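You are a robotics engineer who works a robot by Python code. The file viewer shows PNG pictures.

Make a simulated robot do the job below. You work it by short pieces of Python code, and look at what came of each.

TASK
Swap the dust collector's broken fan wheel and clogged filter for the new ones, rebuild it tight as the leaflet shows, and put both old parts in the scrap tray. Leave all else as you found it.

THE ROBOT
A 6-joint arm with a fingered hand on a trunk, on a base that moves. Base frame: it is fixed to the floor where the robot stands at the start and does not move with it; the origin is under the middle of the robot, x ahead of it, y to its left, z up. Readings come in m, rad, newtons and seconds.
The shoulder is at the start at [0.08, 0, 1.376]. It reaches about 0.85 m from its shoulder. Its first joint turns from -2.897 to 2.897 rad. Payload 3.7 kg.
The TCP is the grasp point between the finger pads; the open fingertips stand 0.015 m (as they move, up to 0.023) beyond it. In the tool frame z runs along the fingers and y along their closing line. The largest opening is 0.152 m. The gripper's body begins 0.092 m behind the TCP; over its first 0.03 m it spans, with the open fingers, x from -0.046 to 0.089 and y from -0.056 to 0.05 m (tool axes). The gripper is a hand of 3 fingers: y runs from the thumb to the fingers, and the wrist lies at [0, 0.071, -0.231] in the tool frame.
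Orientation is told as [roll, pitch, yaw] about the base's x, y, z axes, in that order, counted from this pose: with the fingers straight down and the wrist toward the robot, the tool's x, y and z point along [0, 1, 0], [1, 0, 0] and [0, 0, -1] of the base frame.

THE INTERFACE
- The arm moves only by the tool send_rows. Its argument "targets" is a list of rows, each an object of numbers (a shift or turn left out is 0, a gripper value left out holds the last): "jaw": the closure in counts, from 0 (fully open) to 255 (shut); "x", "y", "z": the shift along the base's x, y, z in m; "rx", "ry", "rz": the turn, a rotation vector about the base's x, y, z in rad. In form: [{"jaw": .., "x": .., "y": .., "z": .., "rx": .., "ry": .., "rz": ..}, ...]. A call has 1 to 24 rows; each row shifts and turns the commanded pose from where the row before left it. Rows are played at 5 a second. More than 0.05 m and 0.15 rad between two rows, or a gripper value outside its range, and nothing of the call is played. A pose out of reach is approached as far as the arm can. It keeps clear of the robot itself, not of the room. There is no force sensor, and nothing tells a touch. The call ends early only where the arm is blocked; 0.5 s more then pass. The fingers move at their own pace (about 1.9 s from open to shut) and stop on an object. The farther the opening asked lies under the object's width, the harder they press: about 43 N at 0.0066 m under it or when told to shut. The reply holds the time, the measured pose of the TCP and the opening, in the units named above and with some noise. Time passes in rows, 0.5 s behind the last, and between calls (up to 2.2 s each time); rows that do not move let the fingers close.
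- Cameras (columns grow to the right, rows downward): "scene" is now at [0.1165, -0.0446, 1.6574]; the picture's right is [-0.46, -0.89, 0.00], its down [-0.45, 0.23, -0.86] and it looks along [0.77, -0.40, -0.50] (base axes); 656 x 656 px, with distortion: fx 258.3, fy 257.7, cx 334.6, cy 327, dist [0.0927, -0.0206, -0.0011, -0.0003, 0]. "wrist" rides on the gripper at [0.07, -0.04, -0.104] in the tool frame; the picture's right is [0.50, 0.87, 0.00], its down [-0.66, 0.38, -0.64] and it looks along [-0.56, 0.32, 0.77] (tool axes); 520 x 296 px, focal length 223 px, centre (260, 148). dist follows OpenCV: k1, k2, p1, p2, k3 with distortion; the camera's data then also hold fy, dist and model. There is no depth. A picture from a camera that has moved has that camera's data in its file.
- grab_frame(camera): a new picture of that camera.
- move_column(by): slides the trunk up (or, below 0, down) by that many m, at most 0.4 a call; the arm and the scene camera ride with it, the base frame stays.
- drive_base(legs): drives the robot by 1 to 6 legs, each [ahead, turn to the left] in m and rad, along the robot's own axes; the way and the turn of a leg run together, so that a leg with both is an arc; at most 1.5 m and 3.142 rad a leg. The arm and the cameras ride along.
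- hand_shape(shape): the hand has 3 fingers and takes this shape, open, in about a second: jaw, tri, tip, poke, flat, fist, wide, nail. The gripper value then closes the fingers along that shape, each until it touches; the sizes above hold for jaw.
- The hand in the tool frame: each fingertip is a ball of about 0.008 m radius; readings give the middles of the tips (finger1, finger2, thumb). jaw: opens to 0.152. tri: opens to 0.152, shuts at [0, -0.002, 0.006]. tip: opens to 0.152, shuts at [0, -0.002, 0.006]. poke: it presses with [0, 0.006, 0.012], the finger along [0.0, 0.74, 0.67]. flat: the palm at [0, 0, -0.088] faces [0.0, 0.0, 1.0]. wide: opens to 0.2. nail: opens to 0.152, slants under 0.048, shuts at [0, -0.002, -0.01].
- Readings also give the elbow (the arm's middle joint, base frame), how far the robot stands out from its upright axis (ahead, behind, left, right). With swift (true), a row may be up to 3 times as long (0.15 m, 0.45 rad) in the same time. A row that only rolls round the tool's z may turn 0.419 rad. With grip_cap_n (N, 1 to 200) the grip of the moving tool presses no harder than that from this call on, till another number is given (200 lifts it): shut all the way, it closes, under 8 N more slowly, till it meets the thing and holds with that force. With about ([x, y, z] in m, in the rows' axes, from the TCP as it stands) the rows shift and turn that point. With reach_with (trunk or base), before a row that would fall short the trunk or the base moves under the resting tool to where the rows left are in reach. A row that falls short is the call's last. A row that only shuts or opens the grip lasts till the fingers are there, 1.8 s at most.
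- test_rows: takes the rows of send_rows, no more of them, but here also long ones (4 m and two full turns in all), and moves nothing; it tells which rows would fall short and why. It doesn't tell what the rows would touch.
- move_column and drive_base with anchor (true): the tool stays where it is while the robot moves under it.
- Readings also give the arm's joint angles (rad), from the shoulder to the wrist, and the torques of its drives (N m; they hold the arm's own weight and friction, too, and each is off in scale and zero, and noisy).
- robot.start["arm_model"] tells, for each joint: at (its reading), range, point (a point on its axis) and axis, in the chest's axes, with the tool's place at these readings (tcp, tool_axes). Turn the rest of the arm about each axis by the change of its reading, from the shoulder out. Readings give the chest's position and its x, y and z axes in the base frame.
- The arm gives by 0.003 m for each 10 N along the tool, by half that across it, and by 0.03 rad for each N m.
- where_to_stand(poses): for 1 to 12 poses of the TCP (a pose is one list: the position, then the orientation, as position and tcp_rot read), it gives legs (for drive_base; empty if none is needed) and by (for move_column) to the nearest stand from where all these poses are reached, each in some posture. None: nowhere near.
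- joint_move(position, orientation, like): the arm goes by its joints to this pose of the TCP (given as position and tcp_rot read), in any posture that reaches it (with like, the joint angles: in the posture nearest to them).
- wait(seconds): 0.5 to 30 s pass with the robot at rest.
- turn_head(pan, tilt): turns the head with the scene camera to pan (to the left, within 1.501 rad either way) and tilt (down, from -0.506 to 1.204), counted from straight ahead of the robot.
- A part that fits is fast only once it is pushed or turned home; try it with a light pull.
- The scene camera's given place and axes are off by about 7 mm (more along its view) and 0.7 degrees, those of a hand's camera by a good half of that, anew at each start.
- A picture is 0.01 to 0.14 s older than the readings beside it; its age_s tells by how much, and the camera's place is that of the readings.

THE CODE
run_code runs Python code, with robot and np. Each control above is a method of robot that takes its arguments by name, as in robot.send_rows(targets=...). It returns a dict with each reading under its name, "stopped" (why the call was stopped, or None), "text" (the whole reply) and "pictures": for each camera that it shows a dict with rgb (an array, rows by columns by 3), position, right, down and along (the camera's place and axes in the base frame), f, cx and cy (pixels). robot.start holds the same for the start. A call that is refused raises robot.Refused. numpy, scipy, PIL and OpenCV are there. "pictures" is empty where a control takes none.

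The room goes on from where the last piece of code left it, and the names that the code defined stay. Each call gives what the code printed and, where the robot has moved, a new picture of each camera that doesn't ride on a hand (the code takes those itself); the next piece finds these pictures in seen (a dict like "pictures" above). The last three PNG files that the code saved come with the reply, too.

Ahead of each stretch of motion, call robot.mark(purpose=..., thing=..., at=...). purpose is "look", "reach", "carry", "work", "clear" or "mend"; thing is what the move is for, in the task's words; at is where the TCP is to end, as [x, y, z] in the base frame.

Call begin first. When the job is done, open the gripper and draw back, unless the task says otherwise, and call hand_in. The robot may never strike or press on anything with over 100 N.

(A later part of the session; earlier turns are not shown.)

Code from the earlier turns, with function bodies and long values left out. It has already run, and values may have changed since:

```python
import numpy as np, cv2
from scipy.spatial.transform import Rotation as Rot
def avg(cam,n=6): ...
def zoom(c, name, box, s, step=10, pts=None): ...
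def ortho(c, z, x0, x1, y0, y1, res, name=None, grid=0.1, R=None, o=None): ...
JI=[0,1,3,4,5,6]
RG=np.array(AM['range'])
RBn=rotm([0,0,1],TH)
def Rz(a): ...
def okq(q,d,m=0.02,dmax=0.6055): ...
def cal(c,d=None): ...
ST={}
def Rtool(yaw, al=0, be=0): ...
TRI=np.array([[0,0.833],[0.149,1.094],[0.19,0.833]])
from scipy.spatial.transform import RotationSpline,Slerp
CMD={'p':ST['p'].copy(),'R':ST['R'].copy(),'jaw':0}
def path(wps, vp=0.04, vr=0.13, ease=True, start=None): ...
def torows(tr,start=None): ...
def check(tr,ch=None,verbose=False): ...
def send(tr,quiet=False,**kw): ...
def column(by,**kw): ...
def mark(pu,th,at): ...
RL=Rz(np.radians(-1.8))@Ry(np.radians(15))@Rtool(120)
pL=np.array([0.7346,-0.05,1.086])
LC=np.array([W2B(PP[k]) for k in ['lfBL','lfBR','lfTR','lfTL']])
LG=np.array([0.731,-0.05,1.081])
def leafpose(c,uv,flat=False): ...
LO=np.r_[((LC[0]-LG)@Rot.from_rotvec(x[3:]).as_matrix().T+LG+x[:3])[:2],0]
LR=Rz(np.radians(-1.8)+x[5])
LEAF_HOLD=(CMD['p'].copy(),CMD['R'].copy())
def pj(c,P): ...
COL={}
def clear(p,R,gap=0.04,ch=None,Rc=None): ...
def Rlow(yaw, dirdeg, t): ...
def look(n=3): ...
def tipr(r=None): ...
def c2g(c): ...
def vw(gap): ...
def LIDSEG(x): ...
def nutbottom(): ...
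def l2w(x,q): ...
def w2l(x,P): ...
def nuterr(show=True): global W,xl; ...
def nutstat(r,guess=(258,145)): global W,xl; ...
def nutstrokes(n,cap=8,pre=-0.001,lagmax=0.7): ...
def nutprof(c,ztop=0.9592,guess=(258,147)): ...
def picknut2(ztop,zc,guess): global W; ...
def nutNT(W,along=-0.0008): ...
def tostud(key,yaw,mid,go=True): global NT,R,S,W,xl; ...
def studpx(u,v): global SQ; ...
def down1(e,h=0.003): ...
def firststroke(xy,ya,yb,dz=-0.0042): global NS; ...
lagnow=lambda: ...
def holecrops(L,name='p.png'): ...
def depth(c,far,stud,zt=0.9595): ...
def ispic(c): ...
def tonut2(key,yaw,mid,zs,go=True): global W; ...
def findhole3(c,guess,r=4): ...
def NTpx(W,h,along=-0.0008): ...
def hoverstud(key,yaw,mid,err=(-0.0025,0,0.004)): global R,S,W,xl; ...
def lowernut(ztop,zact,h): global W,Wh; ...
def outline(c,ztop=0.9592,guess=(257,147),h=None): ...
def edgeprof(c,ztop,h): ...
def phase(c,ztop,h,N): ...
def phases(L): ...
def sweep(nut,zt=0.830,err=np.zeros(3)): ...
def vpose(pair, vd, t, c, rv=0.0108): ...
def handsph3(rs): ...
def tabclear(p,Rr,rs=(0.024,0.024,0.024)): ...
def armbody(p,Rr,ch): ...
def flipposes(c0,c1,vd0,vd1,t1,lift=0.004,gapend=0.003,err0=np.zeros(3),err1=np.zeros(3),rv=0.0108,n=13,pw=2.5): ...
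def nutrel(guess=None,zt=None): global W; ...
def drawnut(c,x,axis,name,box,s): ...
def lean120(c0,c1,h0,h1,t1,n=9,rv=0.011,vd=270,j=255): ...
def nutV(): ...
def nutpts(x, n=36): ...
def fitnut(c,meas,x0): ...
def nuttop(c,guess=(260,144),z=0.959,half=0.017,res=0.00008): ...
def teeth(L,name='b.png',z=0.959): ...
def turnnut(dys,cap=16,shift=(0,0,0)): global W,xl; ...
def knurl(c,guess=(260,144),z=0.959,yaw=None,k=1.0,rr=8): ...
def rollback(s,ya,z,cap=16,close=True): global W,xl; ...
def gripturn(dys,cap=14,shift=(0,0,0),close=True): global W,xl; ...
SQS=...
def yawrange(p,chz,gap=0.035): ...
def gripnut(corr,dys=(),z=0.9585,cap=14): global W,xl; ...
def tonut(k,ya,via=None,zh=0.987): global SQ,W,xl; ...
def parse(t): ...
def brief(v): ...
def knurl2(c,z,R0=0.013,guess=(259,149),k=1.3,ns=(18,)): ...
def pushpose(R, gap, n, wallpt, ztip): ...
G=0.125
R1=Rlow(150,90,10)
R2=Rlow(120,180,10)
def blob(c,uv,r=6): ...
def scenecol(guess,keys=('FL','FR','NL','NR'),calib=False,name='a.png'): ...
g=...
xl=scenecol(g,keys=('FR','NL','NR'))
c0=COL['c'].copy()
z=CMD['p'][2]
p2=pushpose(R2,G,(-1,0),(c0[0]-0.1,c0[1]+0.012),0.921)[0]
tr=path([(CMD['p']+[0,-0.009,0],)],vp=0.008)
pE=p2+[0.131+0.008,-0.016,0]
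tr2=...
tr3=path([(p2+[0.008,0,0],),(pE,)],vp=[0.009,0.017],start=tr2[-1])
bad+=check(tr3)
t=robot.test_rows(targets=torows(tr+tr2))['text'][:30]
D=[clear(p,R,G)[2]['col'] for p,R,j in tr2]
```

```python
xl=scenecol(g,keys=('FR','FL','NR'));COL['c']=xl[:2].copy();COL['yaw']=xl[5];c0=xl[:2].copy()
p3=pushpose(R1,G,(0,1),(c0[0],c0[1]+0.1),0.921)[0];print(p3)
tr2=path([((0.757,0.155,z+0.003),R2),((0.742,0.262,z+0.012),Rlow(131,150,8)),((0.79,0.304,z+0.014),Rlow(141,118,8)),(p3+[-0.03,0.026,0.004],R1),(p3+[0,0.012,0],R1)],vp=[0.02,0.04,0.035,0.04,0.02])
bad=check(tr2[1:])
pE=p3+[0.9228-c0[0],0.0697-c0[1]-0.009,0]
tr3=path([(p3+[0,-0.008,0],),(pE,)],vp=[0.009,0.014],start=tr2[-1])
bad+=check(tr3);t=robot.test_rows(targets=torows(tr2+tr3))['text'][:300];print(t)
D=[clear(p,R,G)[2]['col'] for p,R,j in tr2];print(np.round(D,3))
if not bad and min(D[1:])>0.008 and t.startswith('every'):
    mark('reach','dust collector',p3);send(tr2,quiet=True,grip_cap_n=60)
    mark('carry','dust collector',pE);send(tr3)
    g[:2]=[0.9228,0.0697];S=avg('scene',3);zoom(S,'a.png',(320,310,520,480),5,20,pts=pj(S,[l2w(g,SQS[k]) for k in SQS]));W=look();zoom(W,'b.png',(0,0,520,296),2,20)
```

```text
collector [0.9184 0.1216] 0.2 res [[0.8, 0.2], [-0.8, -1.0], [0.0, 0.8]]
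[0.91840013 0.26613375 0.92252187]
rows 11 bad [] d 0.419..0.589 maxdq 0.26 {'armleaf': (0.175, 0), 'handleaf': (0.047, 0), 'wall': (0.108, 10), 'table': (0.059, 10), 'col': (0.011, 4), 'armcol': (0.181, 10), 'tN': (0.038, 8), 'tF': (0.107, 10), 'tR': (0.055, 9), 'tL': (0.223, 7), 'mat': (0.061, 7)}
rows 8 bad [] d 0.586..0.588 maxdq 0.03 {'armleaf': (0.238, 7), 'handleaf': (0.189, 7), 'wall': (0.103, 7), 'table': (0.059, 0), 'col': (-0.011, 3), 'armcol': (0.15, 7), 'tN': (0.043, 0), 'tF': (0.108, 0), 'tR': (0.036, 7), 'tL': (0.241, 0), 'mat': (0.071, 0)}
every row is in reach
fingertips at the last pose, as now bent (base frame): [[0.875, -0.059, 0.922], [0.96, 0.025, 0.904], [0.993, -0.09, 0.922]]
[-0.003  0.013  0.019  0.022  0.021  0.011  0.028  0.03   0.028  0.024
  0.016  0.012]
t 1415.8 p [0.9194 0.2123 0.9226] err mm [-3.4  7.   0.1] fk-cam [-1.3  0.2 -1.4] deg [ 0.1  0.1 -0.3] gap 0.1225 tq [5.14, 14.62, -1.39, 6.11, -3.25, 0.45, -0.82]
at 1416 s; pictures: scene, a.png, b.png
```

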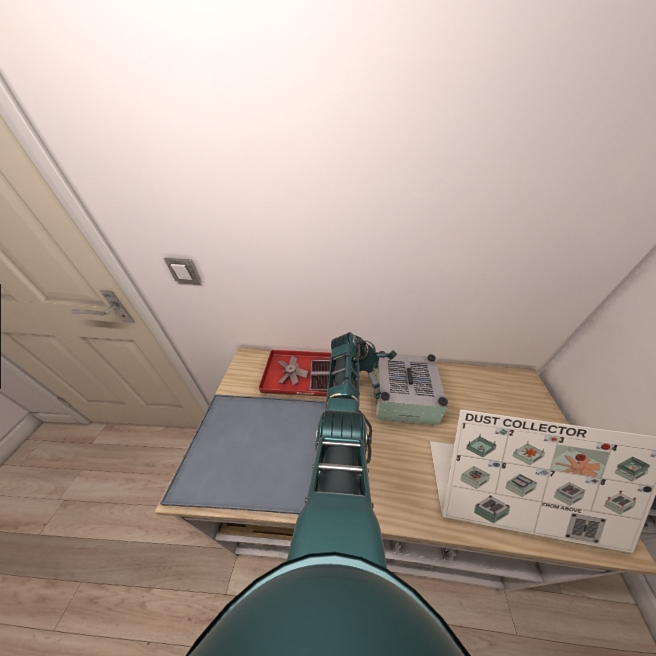

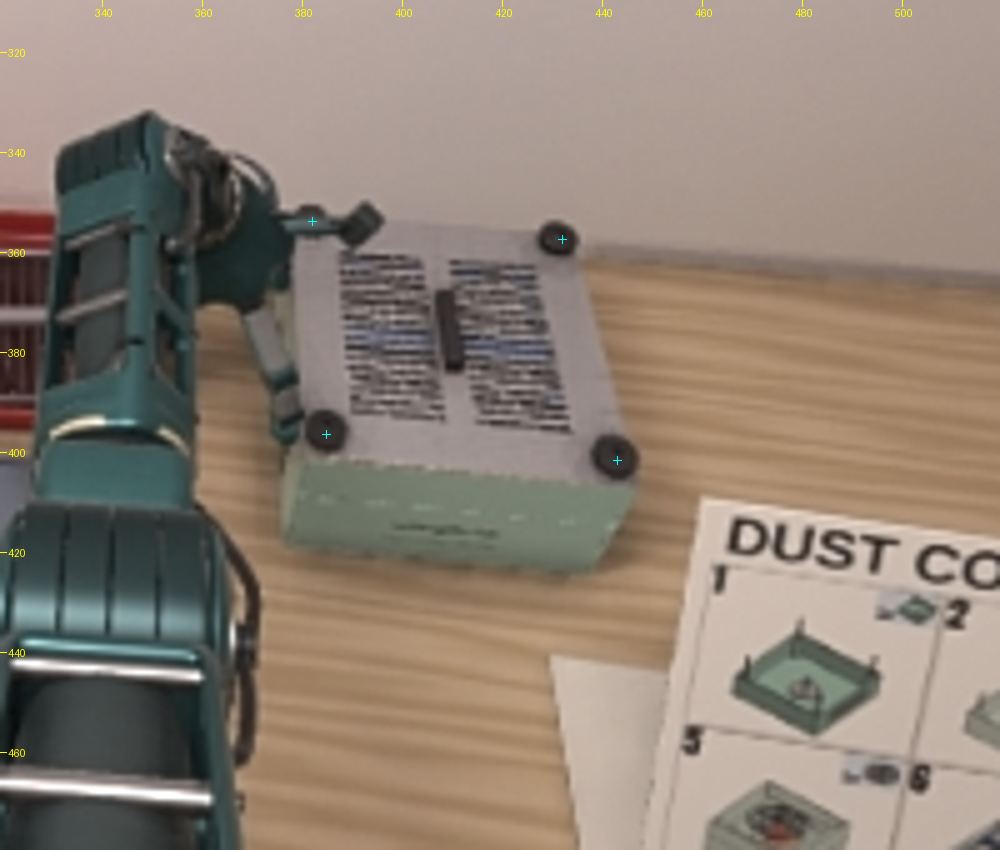

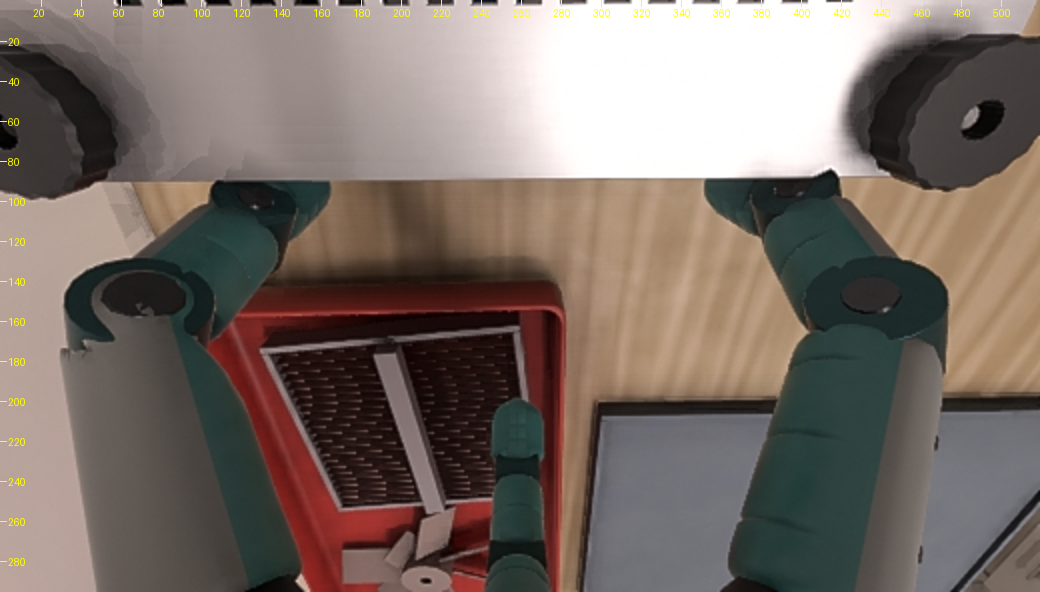

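```python
xl=scenecol(g,keys=('FR','NL','NR'));COL['c']=xl[:2].copy();COL['yaw']=xl[5]
S=avg('scene',6)
Pn=(LC-LG)@Rz(np.radians(-0.9)).T+LG+[-0.0206,-0.1756,0];uv=pj(S,Pn);print(np.round(Pn,3),np.round(uv,1))
zoom(S,'b.png',(420,390,656,570),5,20,pts=uv)
print(LEAF_HOLD[0],pL,LG,TRI,LO)
for chz in (1.474,1.44,1.402):
    ch=ST['ch'].copy();ch[2]=chz
    for vv in (-0.225,-0.2,-0.17,-0.12):
        out=[]
        for p in (np.array([0.7126+0.008,vv,1.125]),np.array([0.7126,vv,1.086]),np.array([0.7346,vv+0.176,1.086])):
            q,d,o=clear(p,RL,0.04,ch);out.append((bool(okq(q,d,0.01,0.606)),np.round(q[JI],2).tolist(),round(float(d),3),round(float(o['armleaf']),3)))
        print(chz,vv,out)
```

```text
collector [0.9229 0.0707] -0.3 res [[0.2, -0.2], [-0.2, 1.3], [-0.0, -1.1]]
[[ 0.579  0.01   0.833]
 [ 0.559 -0.408  0.833]
 [ 0.707 -0.412  1.095]
 [ 0.727  0.005  1.096]] [[443.3 517.1]
 [633.9 554. ]
 [679.6 440.7]
 [461.9 410.2]]
[ 0.7126 -0.225   1.0865] [ 0.7346 -0.05    1.086 ] [ 0.731 -0.05   1.081] [[0.    0.833]
 [0.149 1.094]
 [0.19  0.833]] [0.57894907 0.01033591 0.        ]
1.474 -0.225 [(False, [0.86, 1.27, 0.24, -0.37, -1.02, -2.85], 0.614, 0.222), (False, [0.87, 1.21, 0.24, -0.39, -0.96, -2.83], 0.617, 0.183), (True, [0.6, 0.71, 1.3, -0.44, -1.58, -2.8], 0.524, 0.152)]
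1.474 -0.2 [(True, [0.83, 1.1, 0.62, -0.35, -1.23, -2.9], 0.596, 0.21), (True, [0.84, 1.06, 0.56, -0.36, -1.13, -2.87], 0.599, 0.18), (True, [0.56, 0.67, 1.38, -0.46, -1.63, -2.78], 0.512, 0.156)]
1.474 -0.17 [(True, [0.8, 0.98, 0.89, -0.36, -1.38, -2.92], 0.575, 0.192), (True, [0.81, 0.93, 0.85, -0.36, -1.29, -2.89], 0.579, 0.169), (True, [0.5, 0.63, 1.46, -0.48, -1.69, -2.76], 0.499, 0.164)]
1.474 -0.12 [(True, [0.73, 0.85, 1.17, -0.38, -1.54, -2.91], 0.543, 0.174), (True, [0.74, 0.79, 1.14, -0.38, -1.46, -2.88], 0.547, 0.155), (True, [0.4, 0.57, 1.56, -0.52, -1.78, -2.71], 0.48, 0.184)]
1.44 -0.225 [(False, [0.86, 1.33, 0.24, -0.36, -1.07, -2.87], 0.608, 0.221), (False, [0.87, 1.27, 0.24, -0.37, -1.01, -2.85], 0.609, 0.183), (True, [0.6, 0.75, 1.36, -0.44, -1.67, -2.84], 0.515, 0.139)]
1.44 -0.2 [(True, [0.83, 1.12, 0.71, -0.34, -1.33, -2.94], 0.59, 0.196), (True, [0.84, 1.06, 0.69, -0.34, -1.26, -2.92], 0.591, 0.17), (True, [0.56, 0.71, 1.44, -0.46, -1.72, -2.83], 0.503, 0.144)]
1.44 -0.17 [(True, [0.8, 1.01, 0.95, -0.35, -1.47, -2.95], 0.57, 0.177), (True, [0.81, 0.95, 0.94, -0.35, -1.39, -2.93], 0.571, 0.157), (True, [0.5, 0.67, 1.51, -0.49, -1.78, -2.8], 0.49, 0.153)]
1.44 -0.12 [(True, [0.73, 0.89, 1.22, -0.38, -1.63, -2.94], 0.537, 0.159), (True, [0.74, 0.82, 1.21, -0.38, -1.55, -2.92], 0.538, 0.142), (True, [0.4, 0.62, 1.62, -0.54, -1.86, -2.76], 0.47, 0.173)]
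1.402 -0.225 [(True, [0.86, 1.3, 0.44, -0.34, -1.24, -2.93], 0.604, 0.207), (True, [0.87, 1.22, 0.48, -0.34, -1.2, -2.93], 0.603, 0.175), (True, [0.6, 0.8, 1.41, -0.45, -1.76, -2.89], 0.508, 0.125)]
1.402 -0.2 [(True, [0.83, 1.16, 0.77, -0.34, -1.42, -2.97], 0.586, 0.18), (True, [0.84, 1.08, 0.78, -0.33, -1.37, -2.96], 0.585, 0.157), (True, [0.56, 0.77, 1.48, -0.47, -1.81, -2.87], 0.495, 0.13)]
1.402 -0.17 [(True, [0.8, 1.06, 0.99, -0.35, -1.55, -2.98], 0.565, 0.161), (True, [0.81, 0.99, 1.0, -0.35, -1.49, -2.97], 0.564, 0.142), (True, [0.5, 0.73, 1.56, -0.5, -1.87, -2.85], 0.481, 0.139)]
1.402 -0.12 [(True, [0.73, 0.95, 1.25, -0.39, -1.71, -2.98], 0.532, 0.142), (True, [0.74, 0.87, 1.26, -0.38, -1.64, -2.96], 0.531, 0.127), (True, [0.4, 0.68, 1.66, -0.56, -1.95, -2.82], 0.462, 0.161)]
at 1416 s; pictures: a.png, b.png
```

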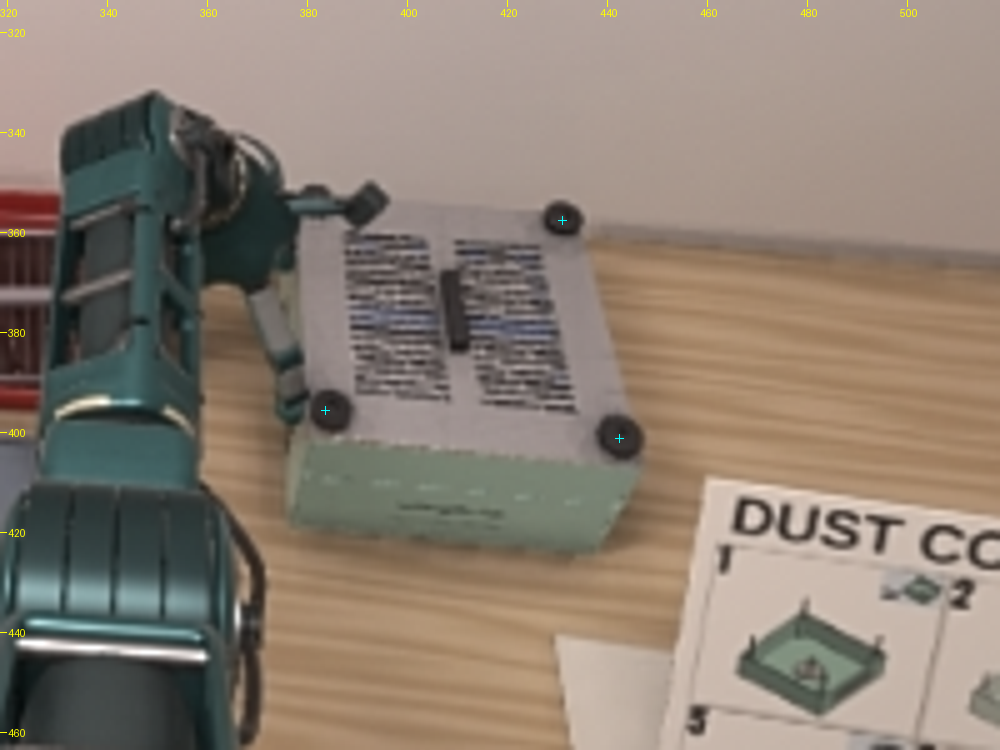

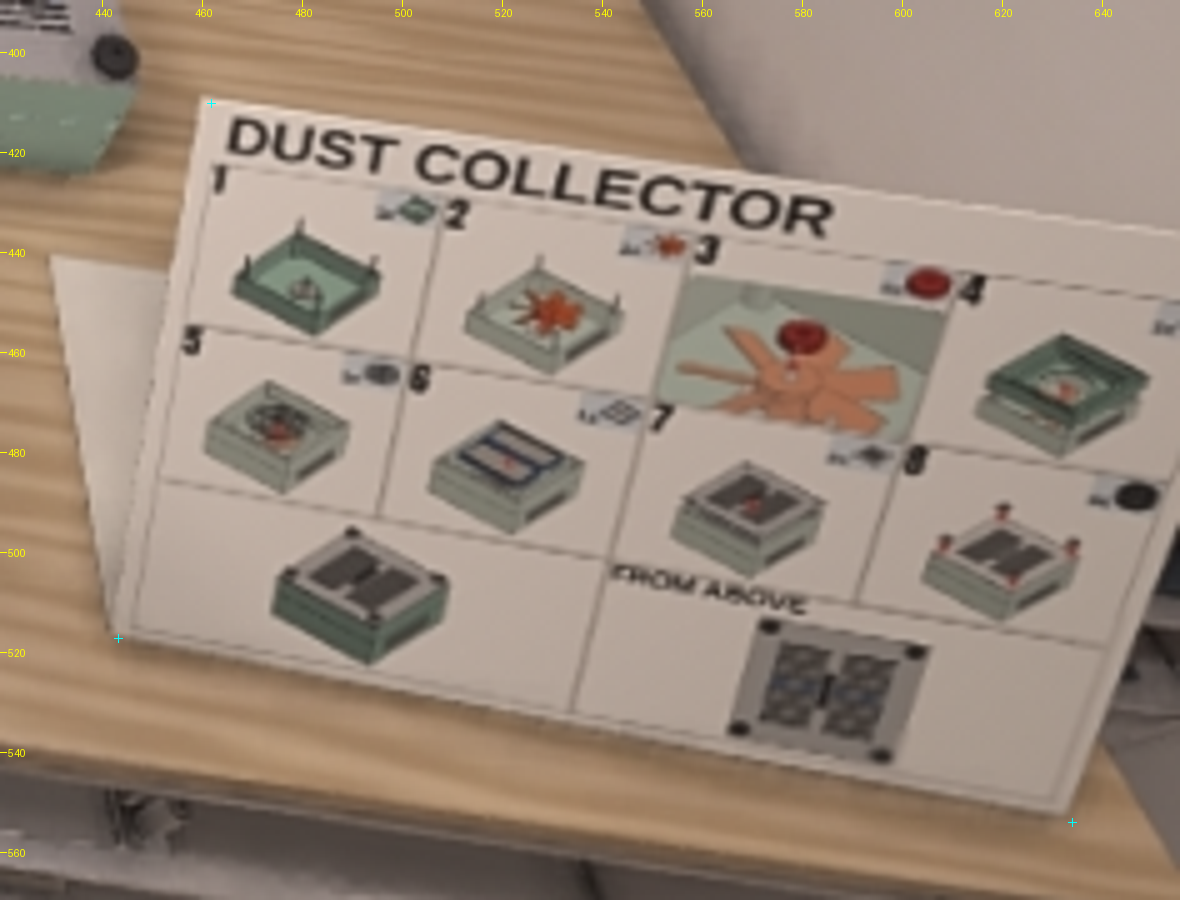

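```python
print(np.round(RG,3).tolist())
pP=np.array([0.7166,-0.17,1.086]);RP=Rz(np.radians(-0.9))@RL;JL=vw(0.042)
trA=path([(CMD['p']+[-0.004,0.026,0.012],)],vp=0.014)
ch=ST['ch']+[0,0,0.07];st=(trA[-1][0]+[0,0,0.07],trA[-1][1],trA[-1][2])
Rm=lambda f:Slerp([0,1],Rot.from_matrix([R1,RP]))(f).as_matrix()
wps=[((0.895,0.205,1.06),Rm(0.12),130),((0.81,0.04,1.155),Rm(0.5),190),((0.742,-0.14,1.15),Rm(0.95),JL),(pP+[0.009,0,0.027],RP,JL)]
trB=path(wps,vp=[0.035,0.045,0.045,0.018],start=st)
bad=check(trA)+check(trB,ch=ch);print(np.round([clear(p,R,c2g(j),ch)[2]['handleaf'] for p,R,j in trB],3));print(np.round([clear(p,R,c2g(j),ch)[0][6] for p,R,j in trB],2))
if not bad:
    mark('clear','dust collector',st[0]);send(trA,quiet=True);column(0.07)
    trB=path(wps,vp=[0.035,0.045,0.045,0.018]);t=robot.test_rows(targets=torows(trB))['text'];print(t[:200])
    if not check(trB) and t.startswith('every'):
        mark('reach','leaflet',pP);send(trB);W=look(4)
        E=np.array([Pn[3]+(Pn[2]-Pn[3])*f for f in np.linspace(0.1,0.8,15)]);zoom(W,'a.png',(0,0,520,296),2.4,20,pts=pj(W,E))
```

```text
[[-2.862, 2.862], [-1.152, 2.164], [0.0, 0.0], [0.035, 2.566], [-2.862, 2.862], [-2.007, 0.96], [-3.002, 3.002]]
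rows 4 bad [] d 0.577..0.584 maxdq 0.03 {'armleaf': (0.241, 0), 'handleaf': (0.193, 0), 'wall': (0.104, 0), 'table': (0.061, 0), 'col': (-0.006, 0), 'armcol': (0.174, 0), 'tN': (0.046, 0), 'tF': (0.128, 3), 'tR': (0.039, 0), 'tL': (0.286, 3), 'mat': (0.091, 3)}
rows 16 bad [] d 0.492..0.582 maxdq 0.15 {'armleaf': (0.181, 9), 'handleaf': (0.012, 15), 'wall': (0.115, 0), 'table': (0.156, 0), 'col': (0.065, 0), 'armcol': (0.26, 0), 'tN': (0.134, 0), 'tF': (0.192, 0), 'tR': (0.135, 0), 'tL': (0.323, 0), 'mat': (0.164, 0)}
[0.213 0.203 0.187 0.164 0.137 0.112 0.089 0.069 0.059 0.054 0.051 0.05
 0.044 0.032 0.018 0.012]
[-2.51 -2.58 -2.63 -2.69 -2.76 -2.83 -2.88 -2.9  -2.92 -2.94 -2.94 -2.92
 -2.91 -2.9  -2.89 -2.87]
t 1418.5 p [0.9155 0.232  1.0026] err mm [-3.3  0.7 -1.6] fk-cam [-0.7  0.3  0.3] deg [ 0.2 -0.   0. ] gap 0.1259 tq [-1.17, 14.85, -1.97, 7.13, -0.57, 0.45, -0.06]
every row is in reach
fingertips at the last pose, as now bent (base frame): [[0.587, -0.331, 1.125], [0.704, -0.303, 1.097], [0.667, -0.421, 1.097]]
rows 16 bad [] d 0.493..0.582 maxdq 0.15 {'armleaf': (0.181, 9), 'handleaf': (0.012, 15), 'wall': (0.115, 0), 'table': (0.156, 0), 'col': (0.065, 0), 'armcol': (0.26, 0), 'tN': (0.133, 0), 'tF': (0.192, 0), 'tR': (0.134, 0), 'tL': (0.323, 0), 'mat': (0.164, 0)}
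t 1422.2 p [ 0.7219 -0.1696  1.1116] err mm [-3.7  0.4 -1.4] fk-cam [-0.9 -0.1 -0.4] deg [-0.2 -0.1  0. ] gap 0.0416 tq [-1.67, 16.56, -1.62, 6.83, -0.5, 0.37, -0.04]
at 1422 s; pictures: scene, a.png
```

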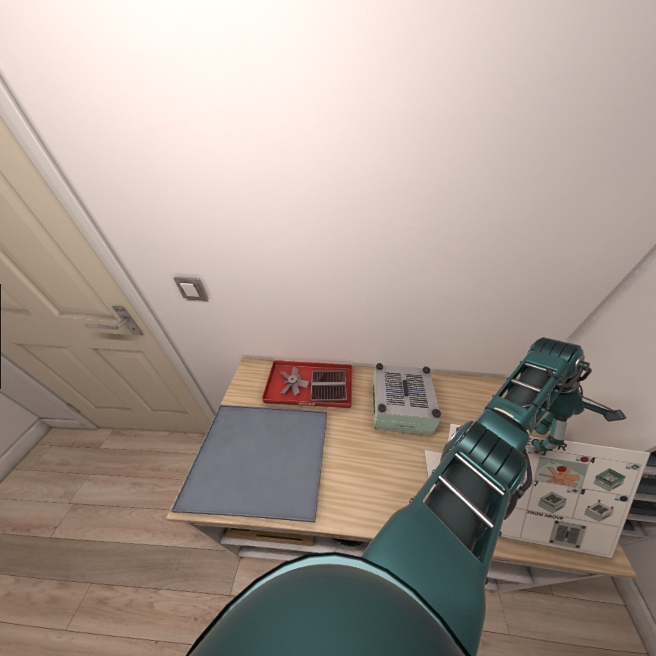

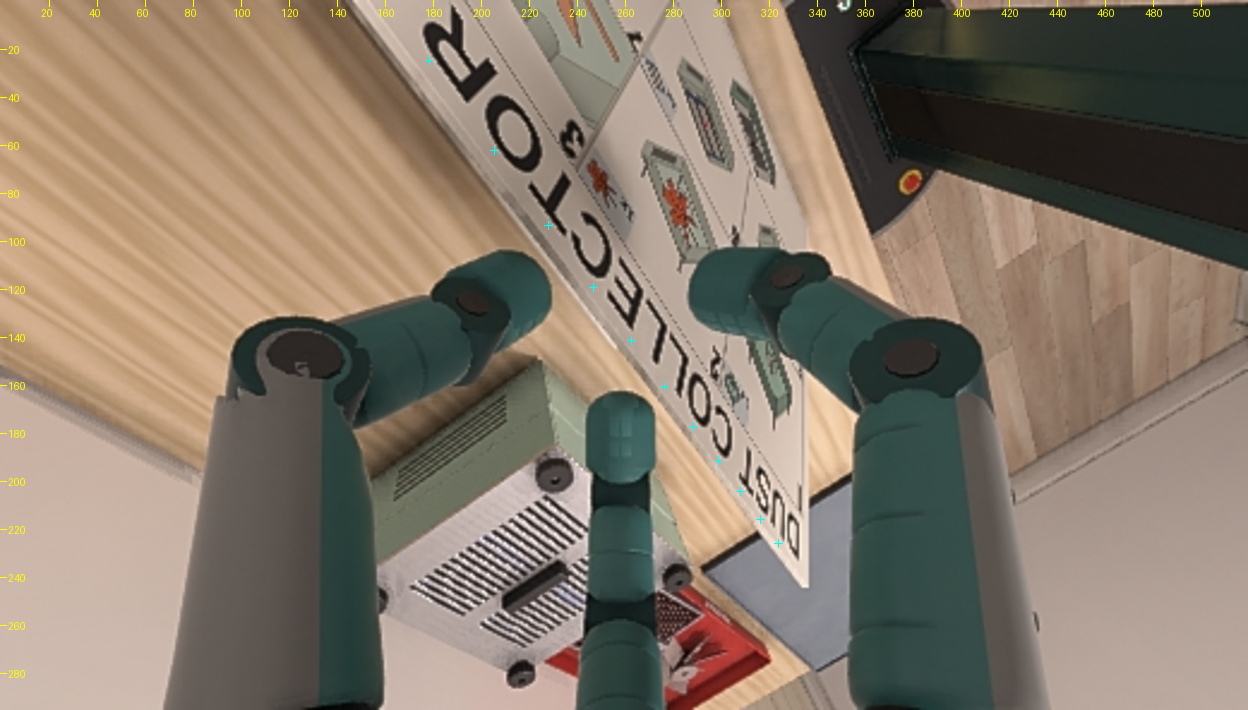

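```python
ortho(cal(W),1.095,0.69,0.76,-0.24,-0.06,0.00015,'a.png',grid=0.01,R=RBn,o=np.zeros(3));
print(np.round(np.array(ST['r']['fingertips'])@ST['R'].T+ST['pm'],4))
```

```text
[[ 0.6923 -0.1684  1.1139]
 [ 0.7348 -0.146   1.102 ]
 [ 0.7335 -0.1951  1.1024]]
at 1422 s; pictures: a.png
```

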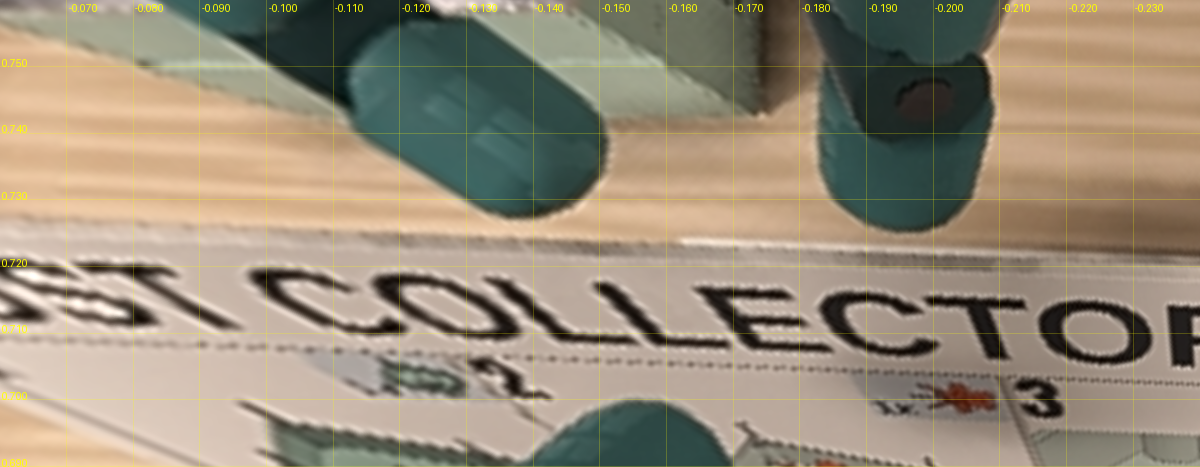

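```python
RP=Rz(np.radians(-0.4))@RL
tr=path([((0.7278,-0.17,1.100),RP,JL),((0.7212,-0.17,1.0868),RP,JL)],vp=0.008)
tr+=[(tr[-1][0],RP,255)]
if not check(tr):
    send(tr,grip_cap_n=8);W=look(3);zoom(W,'a.png',(0,0,520,296),2.4,20,pts=pj(W,E+[0.0025,0,0]));print(tipr())
```

```text
rows 6 bad [] d 0.583..0.586 maxdq 0.02 {'armleaf': (0.17, 4), 'handleaf': (-0.007, 5), 'wall': (0.288, 1), 'table': (0.234, 4), 'col': (0.182, 4), 'armcol': (0.326, 4), 'tN': (0.463, 4), 'tF': (0.546, 3), 'tR': (0.463, 3), 'tL': (0.758, 4), 'mat': (0.526, 4)}
t 1425.1 p [ 0.7177 -0.1706  1.0852] err mm [-3.5 -0.6 -1.6] fk-cam [-0.1 -0.9  1. ] deg [-0.1 -0.1  0. ] gap 0.0 tq [-1.07, 16.9, -1.72, 6.03, -0.61, 0.26, -0.08]
[[0.0139, 0.007], [0.0078, 0.0077], [0.0075, 0.0064]]
at 1425 s; pictures: scene, a.png
```

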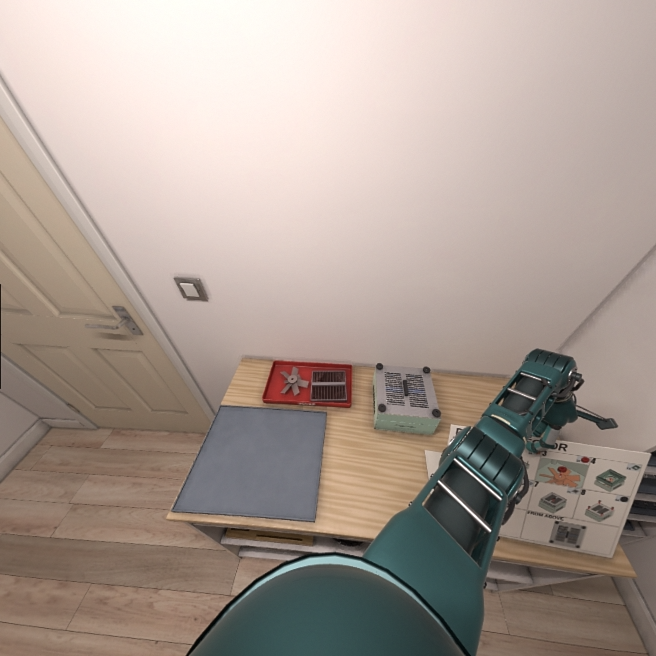

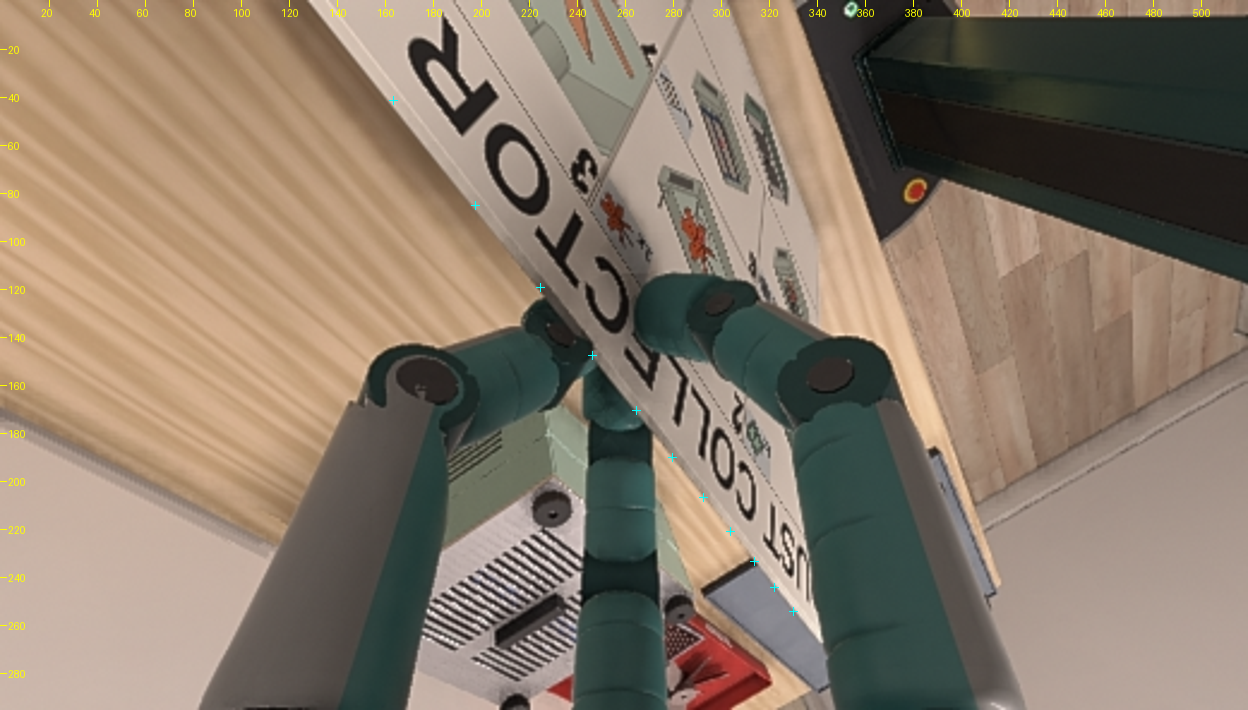

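```python
pH=CMD['p'].copy();RH=CMD['R'].copy()
tr=[(pH,RH,255)]+path([(pH+[0.009,0.09,0],Rz(np.radians(-1))@RH,255)],vp=0.013)
bad=check(tr);t=robot.test_rows(targets=torows(tr))['text'][:30]
if not bad and t.startswith('every'):
    mark('carry','leaflet',pH+[0.018,0.1756,0]);send(tr,grip_cap_n=35);W=look(3);S=avg('scene',4)
    Pm=Pn+[0.009,0.09,0];zoom(S,'b.png',(380,380,656,580),4,20,pts=pj(S,Pm))
    ortho(cal(W),1.095,0.69,0.78,-0.14,0.12,0.00022,'a.png',grid=0.01,R=RBn,o=np.zeros(3));print(tipr())
```

```text
rows 9 bad [] d 0.537..0.584 maxdq 0.08 {'armleaf': (0.15, 7), 'handleaf': (-0.009, 3), 'wall': (0.285, 8), 'table': (0.236, 0), 'col': (0.157, 8), 'armcol': (0.305, 8), 'tN': (0.406, 8), 'tF': (0.495, 8), 'tR': (0.405, 8), 'tL': (0.687, 8), 'mat': (0.463, 8)}
t 1427.3 p [ 0.7272 -0.0817  1.0854] err mm [-3.  -1.7 -1.4] fk-cam [-1.9  0.4 -0.9] deg [-0.1  0.3  0.5] gap 0.0015 tq [-1.52, 15.21, -1.73, 6.02, -0.3, 0.34, 0.22]
[[0.01, 0.0055], [0.0052, 0.0048], [0.0061, 0.0046]]
at 1427 s; pictures: scene, b.png, a.png
```

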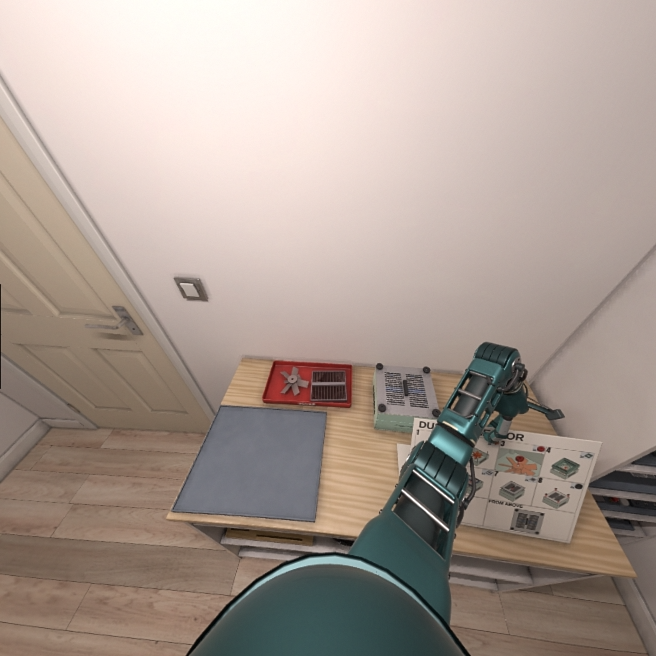

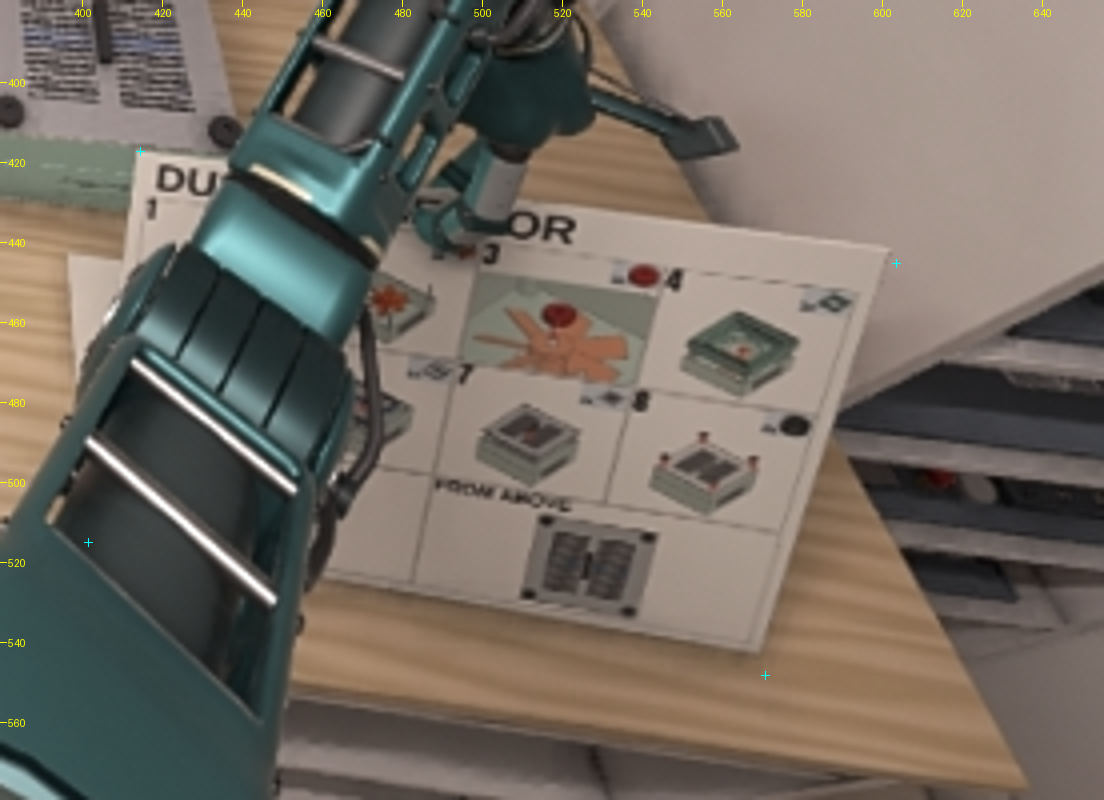

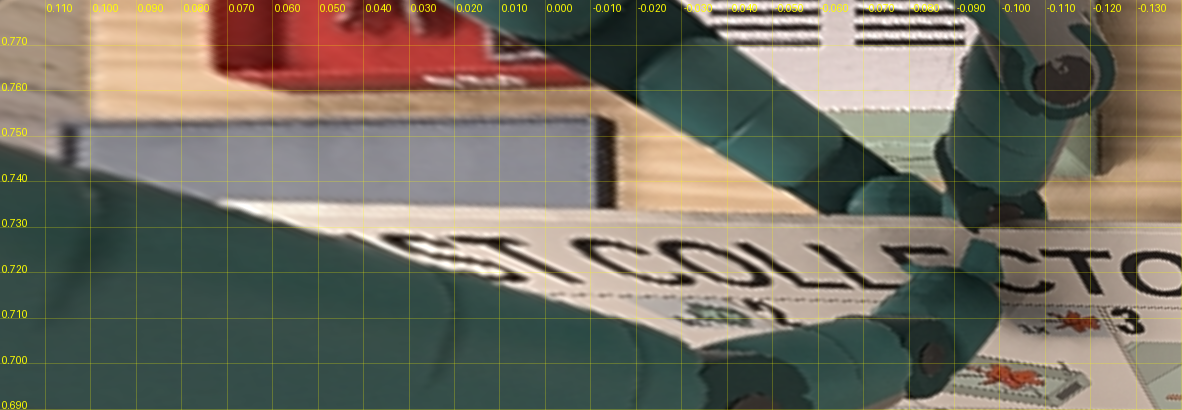

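```python
x=leafpose(S,[None,(569.5,542.3),(601.5,441),(413.3,417)],flat=True)
```

```text
shift [-0.0049 -0.0855  0.    ] deg [-0.  -0.   0.3] [ 0.3  0.9 -1.1 -0.3  1.  -0.3]
[[ 0.59   0.098  0.833]
 [ 0.579 -0.321  0.833]
 [ 0.727 -0.322  1.095]
 [ 0.737  0.096  1.096]]
at 1427 s; pictures: none, as the robot has not moved
```

```python
p0=CMD['p'].copy();R0=CMD['R'].copy()
tr=path([(p0+[0.0075,0.087,0],Rz(np.radians(-0.6))@R0,255)],vp=0.013)
bad=check(tr);t=robot.test_rows(targets=torows(tr))['text'][:30]
if not bad and t.startswith('every'):
    send(tr,grip_cap_n=35);W=look(3);S=avg('scene',4)
    zoom(S,'b.png',(330,370,606,570),4,20,pts=pj(S,LC));print(np.round(pj(S,LC),1))
```

```text
rows 8 bad [] d 0.502..0.534 maxdq 0.04 {'armleaf': (0.15, 0), 'handleaf': (-0.009, 0), 'wall': (0.278, 7), 'table': (0.236, 0), 'col': (0.149, 5), 'armcol': (0.291, 7), 'tN': (0.342, 7), 'tF': (0.443, 7), 'tR': (0.341, 7), 'tL': (0.607, 7), 'mat': (0.392, 7)}
t 1429.3 p [0.7358 0.0087 1.0846] err mm [-1.9  1.7 -2.2] fk-cam [-1.7  0.7  0. ] deg [0.1 0.5 0.6] gap 0.0015 tq [-1.8, 13.93, -1.88, 6.15, -0.35, 0.25, 0.22]
[[371.4 507.7]
 [532.6 535.9]
 [558.5 434.6]
 [380.8 411.3]]
at 1429 s; pictures: scene, b.png
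```

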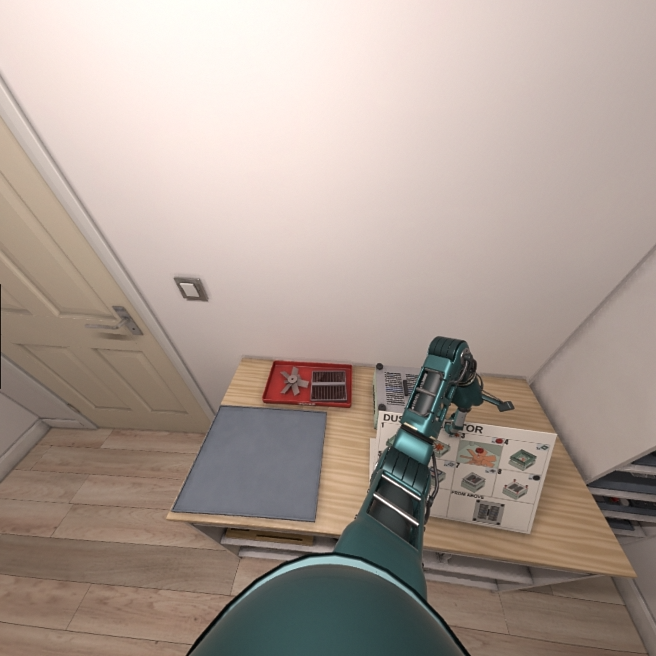

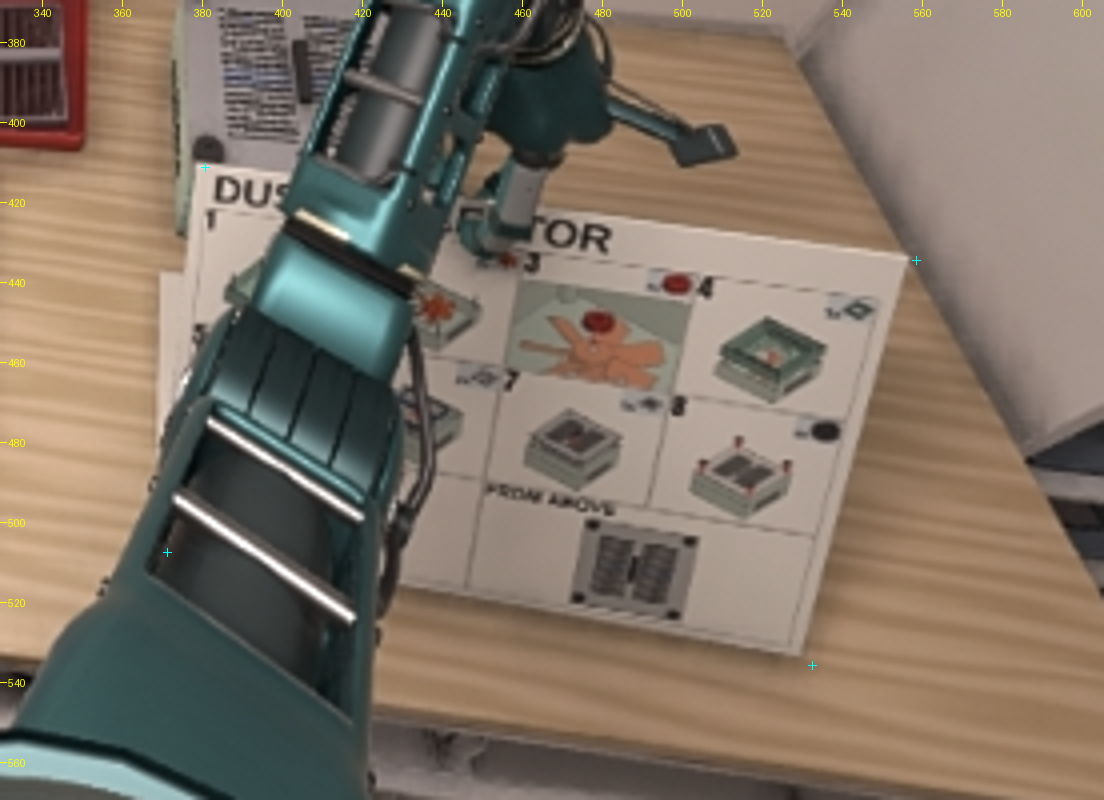

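```python
LO=LO+[0.0185,0.1756,0];LR=Rz(np.radians(0.9))@LR
p0=CMD['p'].copy();R0=CMD['R'].copy()
pF=np.array([0.70,0.30,1.19]);RF=Rtool(150)
Rm=lambda f:Slerp([0,1],Rot.from_matrix([R0,RF]))(f).as_matrix()
tr=[(p0,R0,JL)];tr+=path([(p0+[0.007,0,0.014],R0,JL),(p0+[0.008,0.004,0.05],Rm(0.1),185),((0.725,0.12,1.185),Rm(0.55),90),(pF,RF,0)],vp=[0.009,0.02,0.04,0.04],start=tr[0])
bad=check(tr);print(np.round([clear(p,R,c2g(j))[2]['handleaf'] for p,R,j in tr],3));t=robot.test_rows(targets=torows(tr))['text'][:300];print(t)
if not bad and t.startswith('every'):
    mark('clear','leaflet',pF);send(tr,grip_cap_n=35);S=avg('scene',6);W=look(3)
    zoom(S,'a.png',(150,330,600,560),3,20,pts=pj(S,LC));zoom(W,'b.png',(0,0,520,296),2,20)
```

```text
rows 14 bad [7, 8, 9, 10, 11, 12, 13] d 0.313..0.505 maxdq 0.17 {'armleaf': (0.136, 0), 'handleaf': (-0.003, 0), 'wall': (0.271, 3), 'table': (0.234, 0), 'col': (0.141, 0), 'armcol': (0.291, 0), 'tN': (0.327, 0), 'tF': (0.431, 1), 'tR': (0.326, 0), 'tL': (0.421, 13), 'mat': (0.339, 10)}
[-0.003 -0.     0.005  0.01   0.024  0.039  0.054  0.067  0.078  0.082
  0.09   0.098  0.112  0.124]
would fall short: row 8, 9, 10, 11, 12, 13, 14 (row 8: joint 5 at its end (1 is at the shoulder); short by 0.009 m and 0.017 rad; no clear posture reaches the last pose from here; it does with the base -0.1 m ahead and 0.0 to the left; it does with the tool turned by [-0.192, -0.192, 0.0] rad about
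at 1429 s; pictures: scene
```

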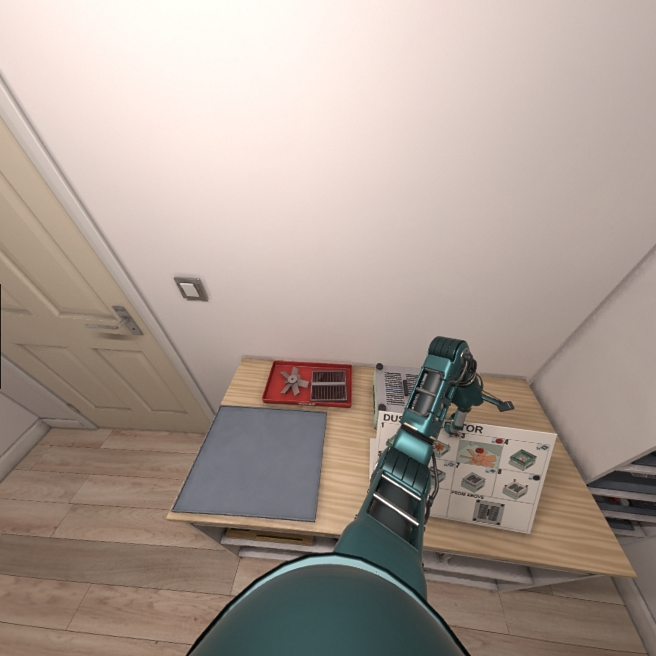

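```python
pF=np.array([0.70,0.36,1.20]);RF=Rlow(140,180,25)
Rm=lambda f:Slerp([0,1],Rot.from_matrix([R0,RF]))(f).as_matrix()
tr=[(p0,R0,JL)];tr+=path([(p0+[0.007,0,0.014],R0,JL),(p0+[0.008,0.004,0.05],Rm(0.15),185),((0.73,0.12,1.185),Rm(0.65),110),(pF,RF,0)],vp=[0.009,0.02,0.04,0.04],start=tr[0])
bad=check(tr);print(np.round([clear(p,R,c2g(j))[2]['handleaf'] for p,R,j in tr],3));t=robot.test_rows(targets=torows(tr))['text'][:300];print(t)
if not bad and t.startswith('every'):
    mark('clear','leaflet',pF);send(tr,grip_cap_n=35);S=avg('scene',6);W=look(3)
    zoom(S,'a.png',(150,330,600,560),3,20,pts=pj(S,LC));zoom(W,'b.png',(0,0,520,296),2,20)
```

```text
rows 15 bad [] d 0.261..0.505 maxdq 0.22 {'armleaf': (0.136, 0), 'handleaf': (-0.003, 0), 'wall': (0.271, 2), 'table': (0.234, 0), 'col': (0.141, 0), 'armcol': (0.291, 0), 'tN': (0.327, 0), 'tF': (0.431, 1), 'tR': (0.326, 0), 'tL': (0.408, 14), 'mat': (0.315, 14)}
[-0.003  0.     0.005  0.012  0.029  0.045  0.061  0.074  0.086  0.102
  0.111  0.122  0.14   0.164  0.178]
every row is in reach
fingertips at the last pose, as now bent (base frame): [[0.76, 0.164, 1.19], [0.771, 0.171, 1.195], [0.772, 0.161, 1.197]]
t 1433.8 p [0.6943 0.3633 1.1977] err mm [-5.7  3.3 -2.3] fk-cam [-1.6  1.3 -0.8] deg [-0.1 -0.1  0.1] gap 0.1303 tq [-1.58, 7.12, -1.77, 4.45, -0.32, 1.02, 0.13]
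at 1434 s; pictures: scene, a.png, b.png
```

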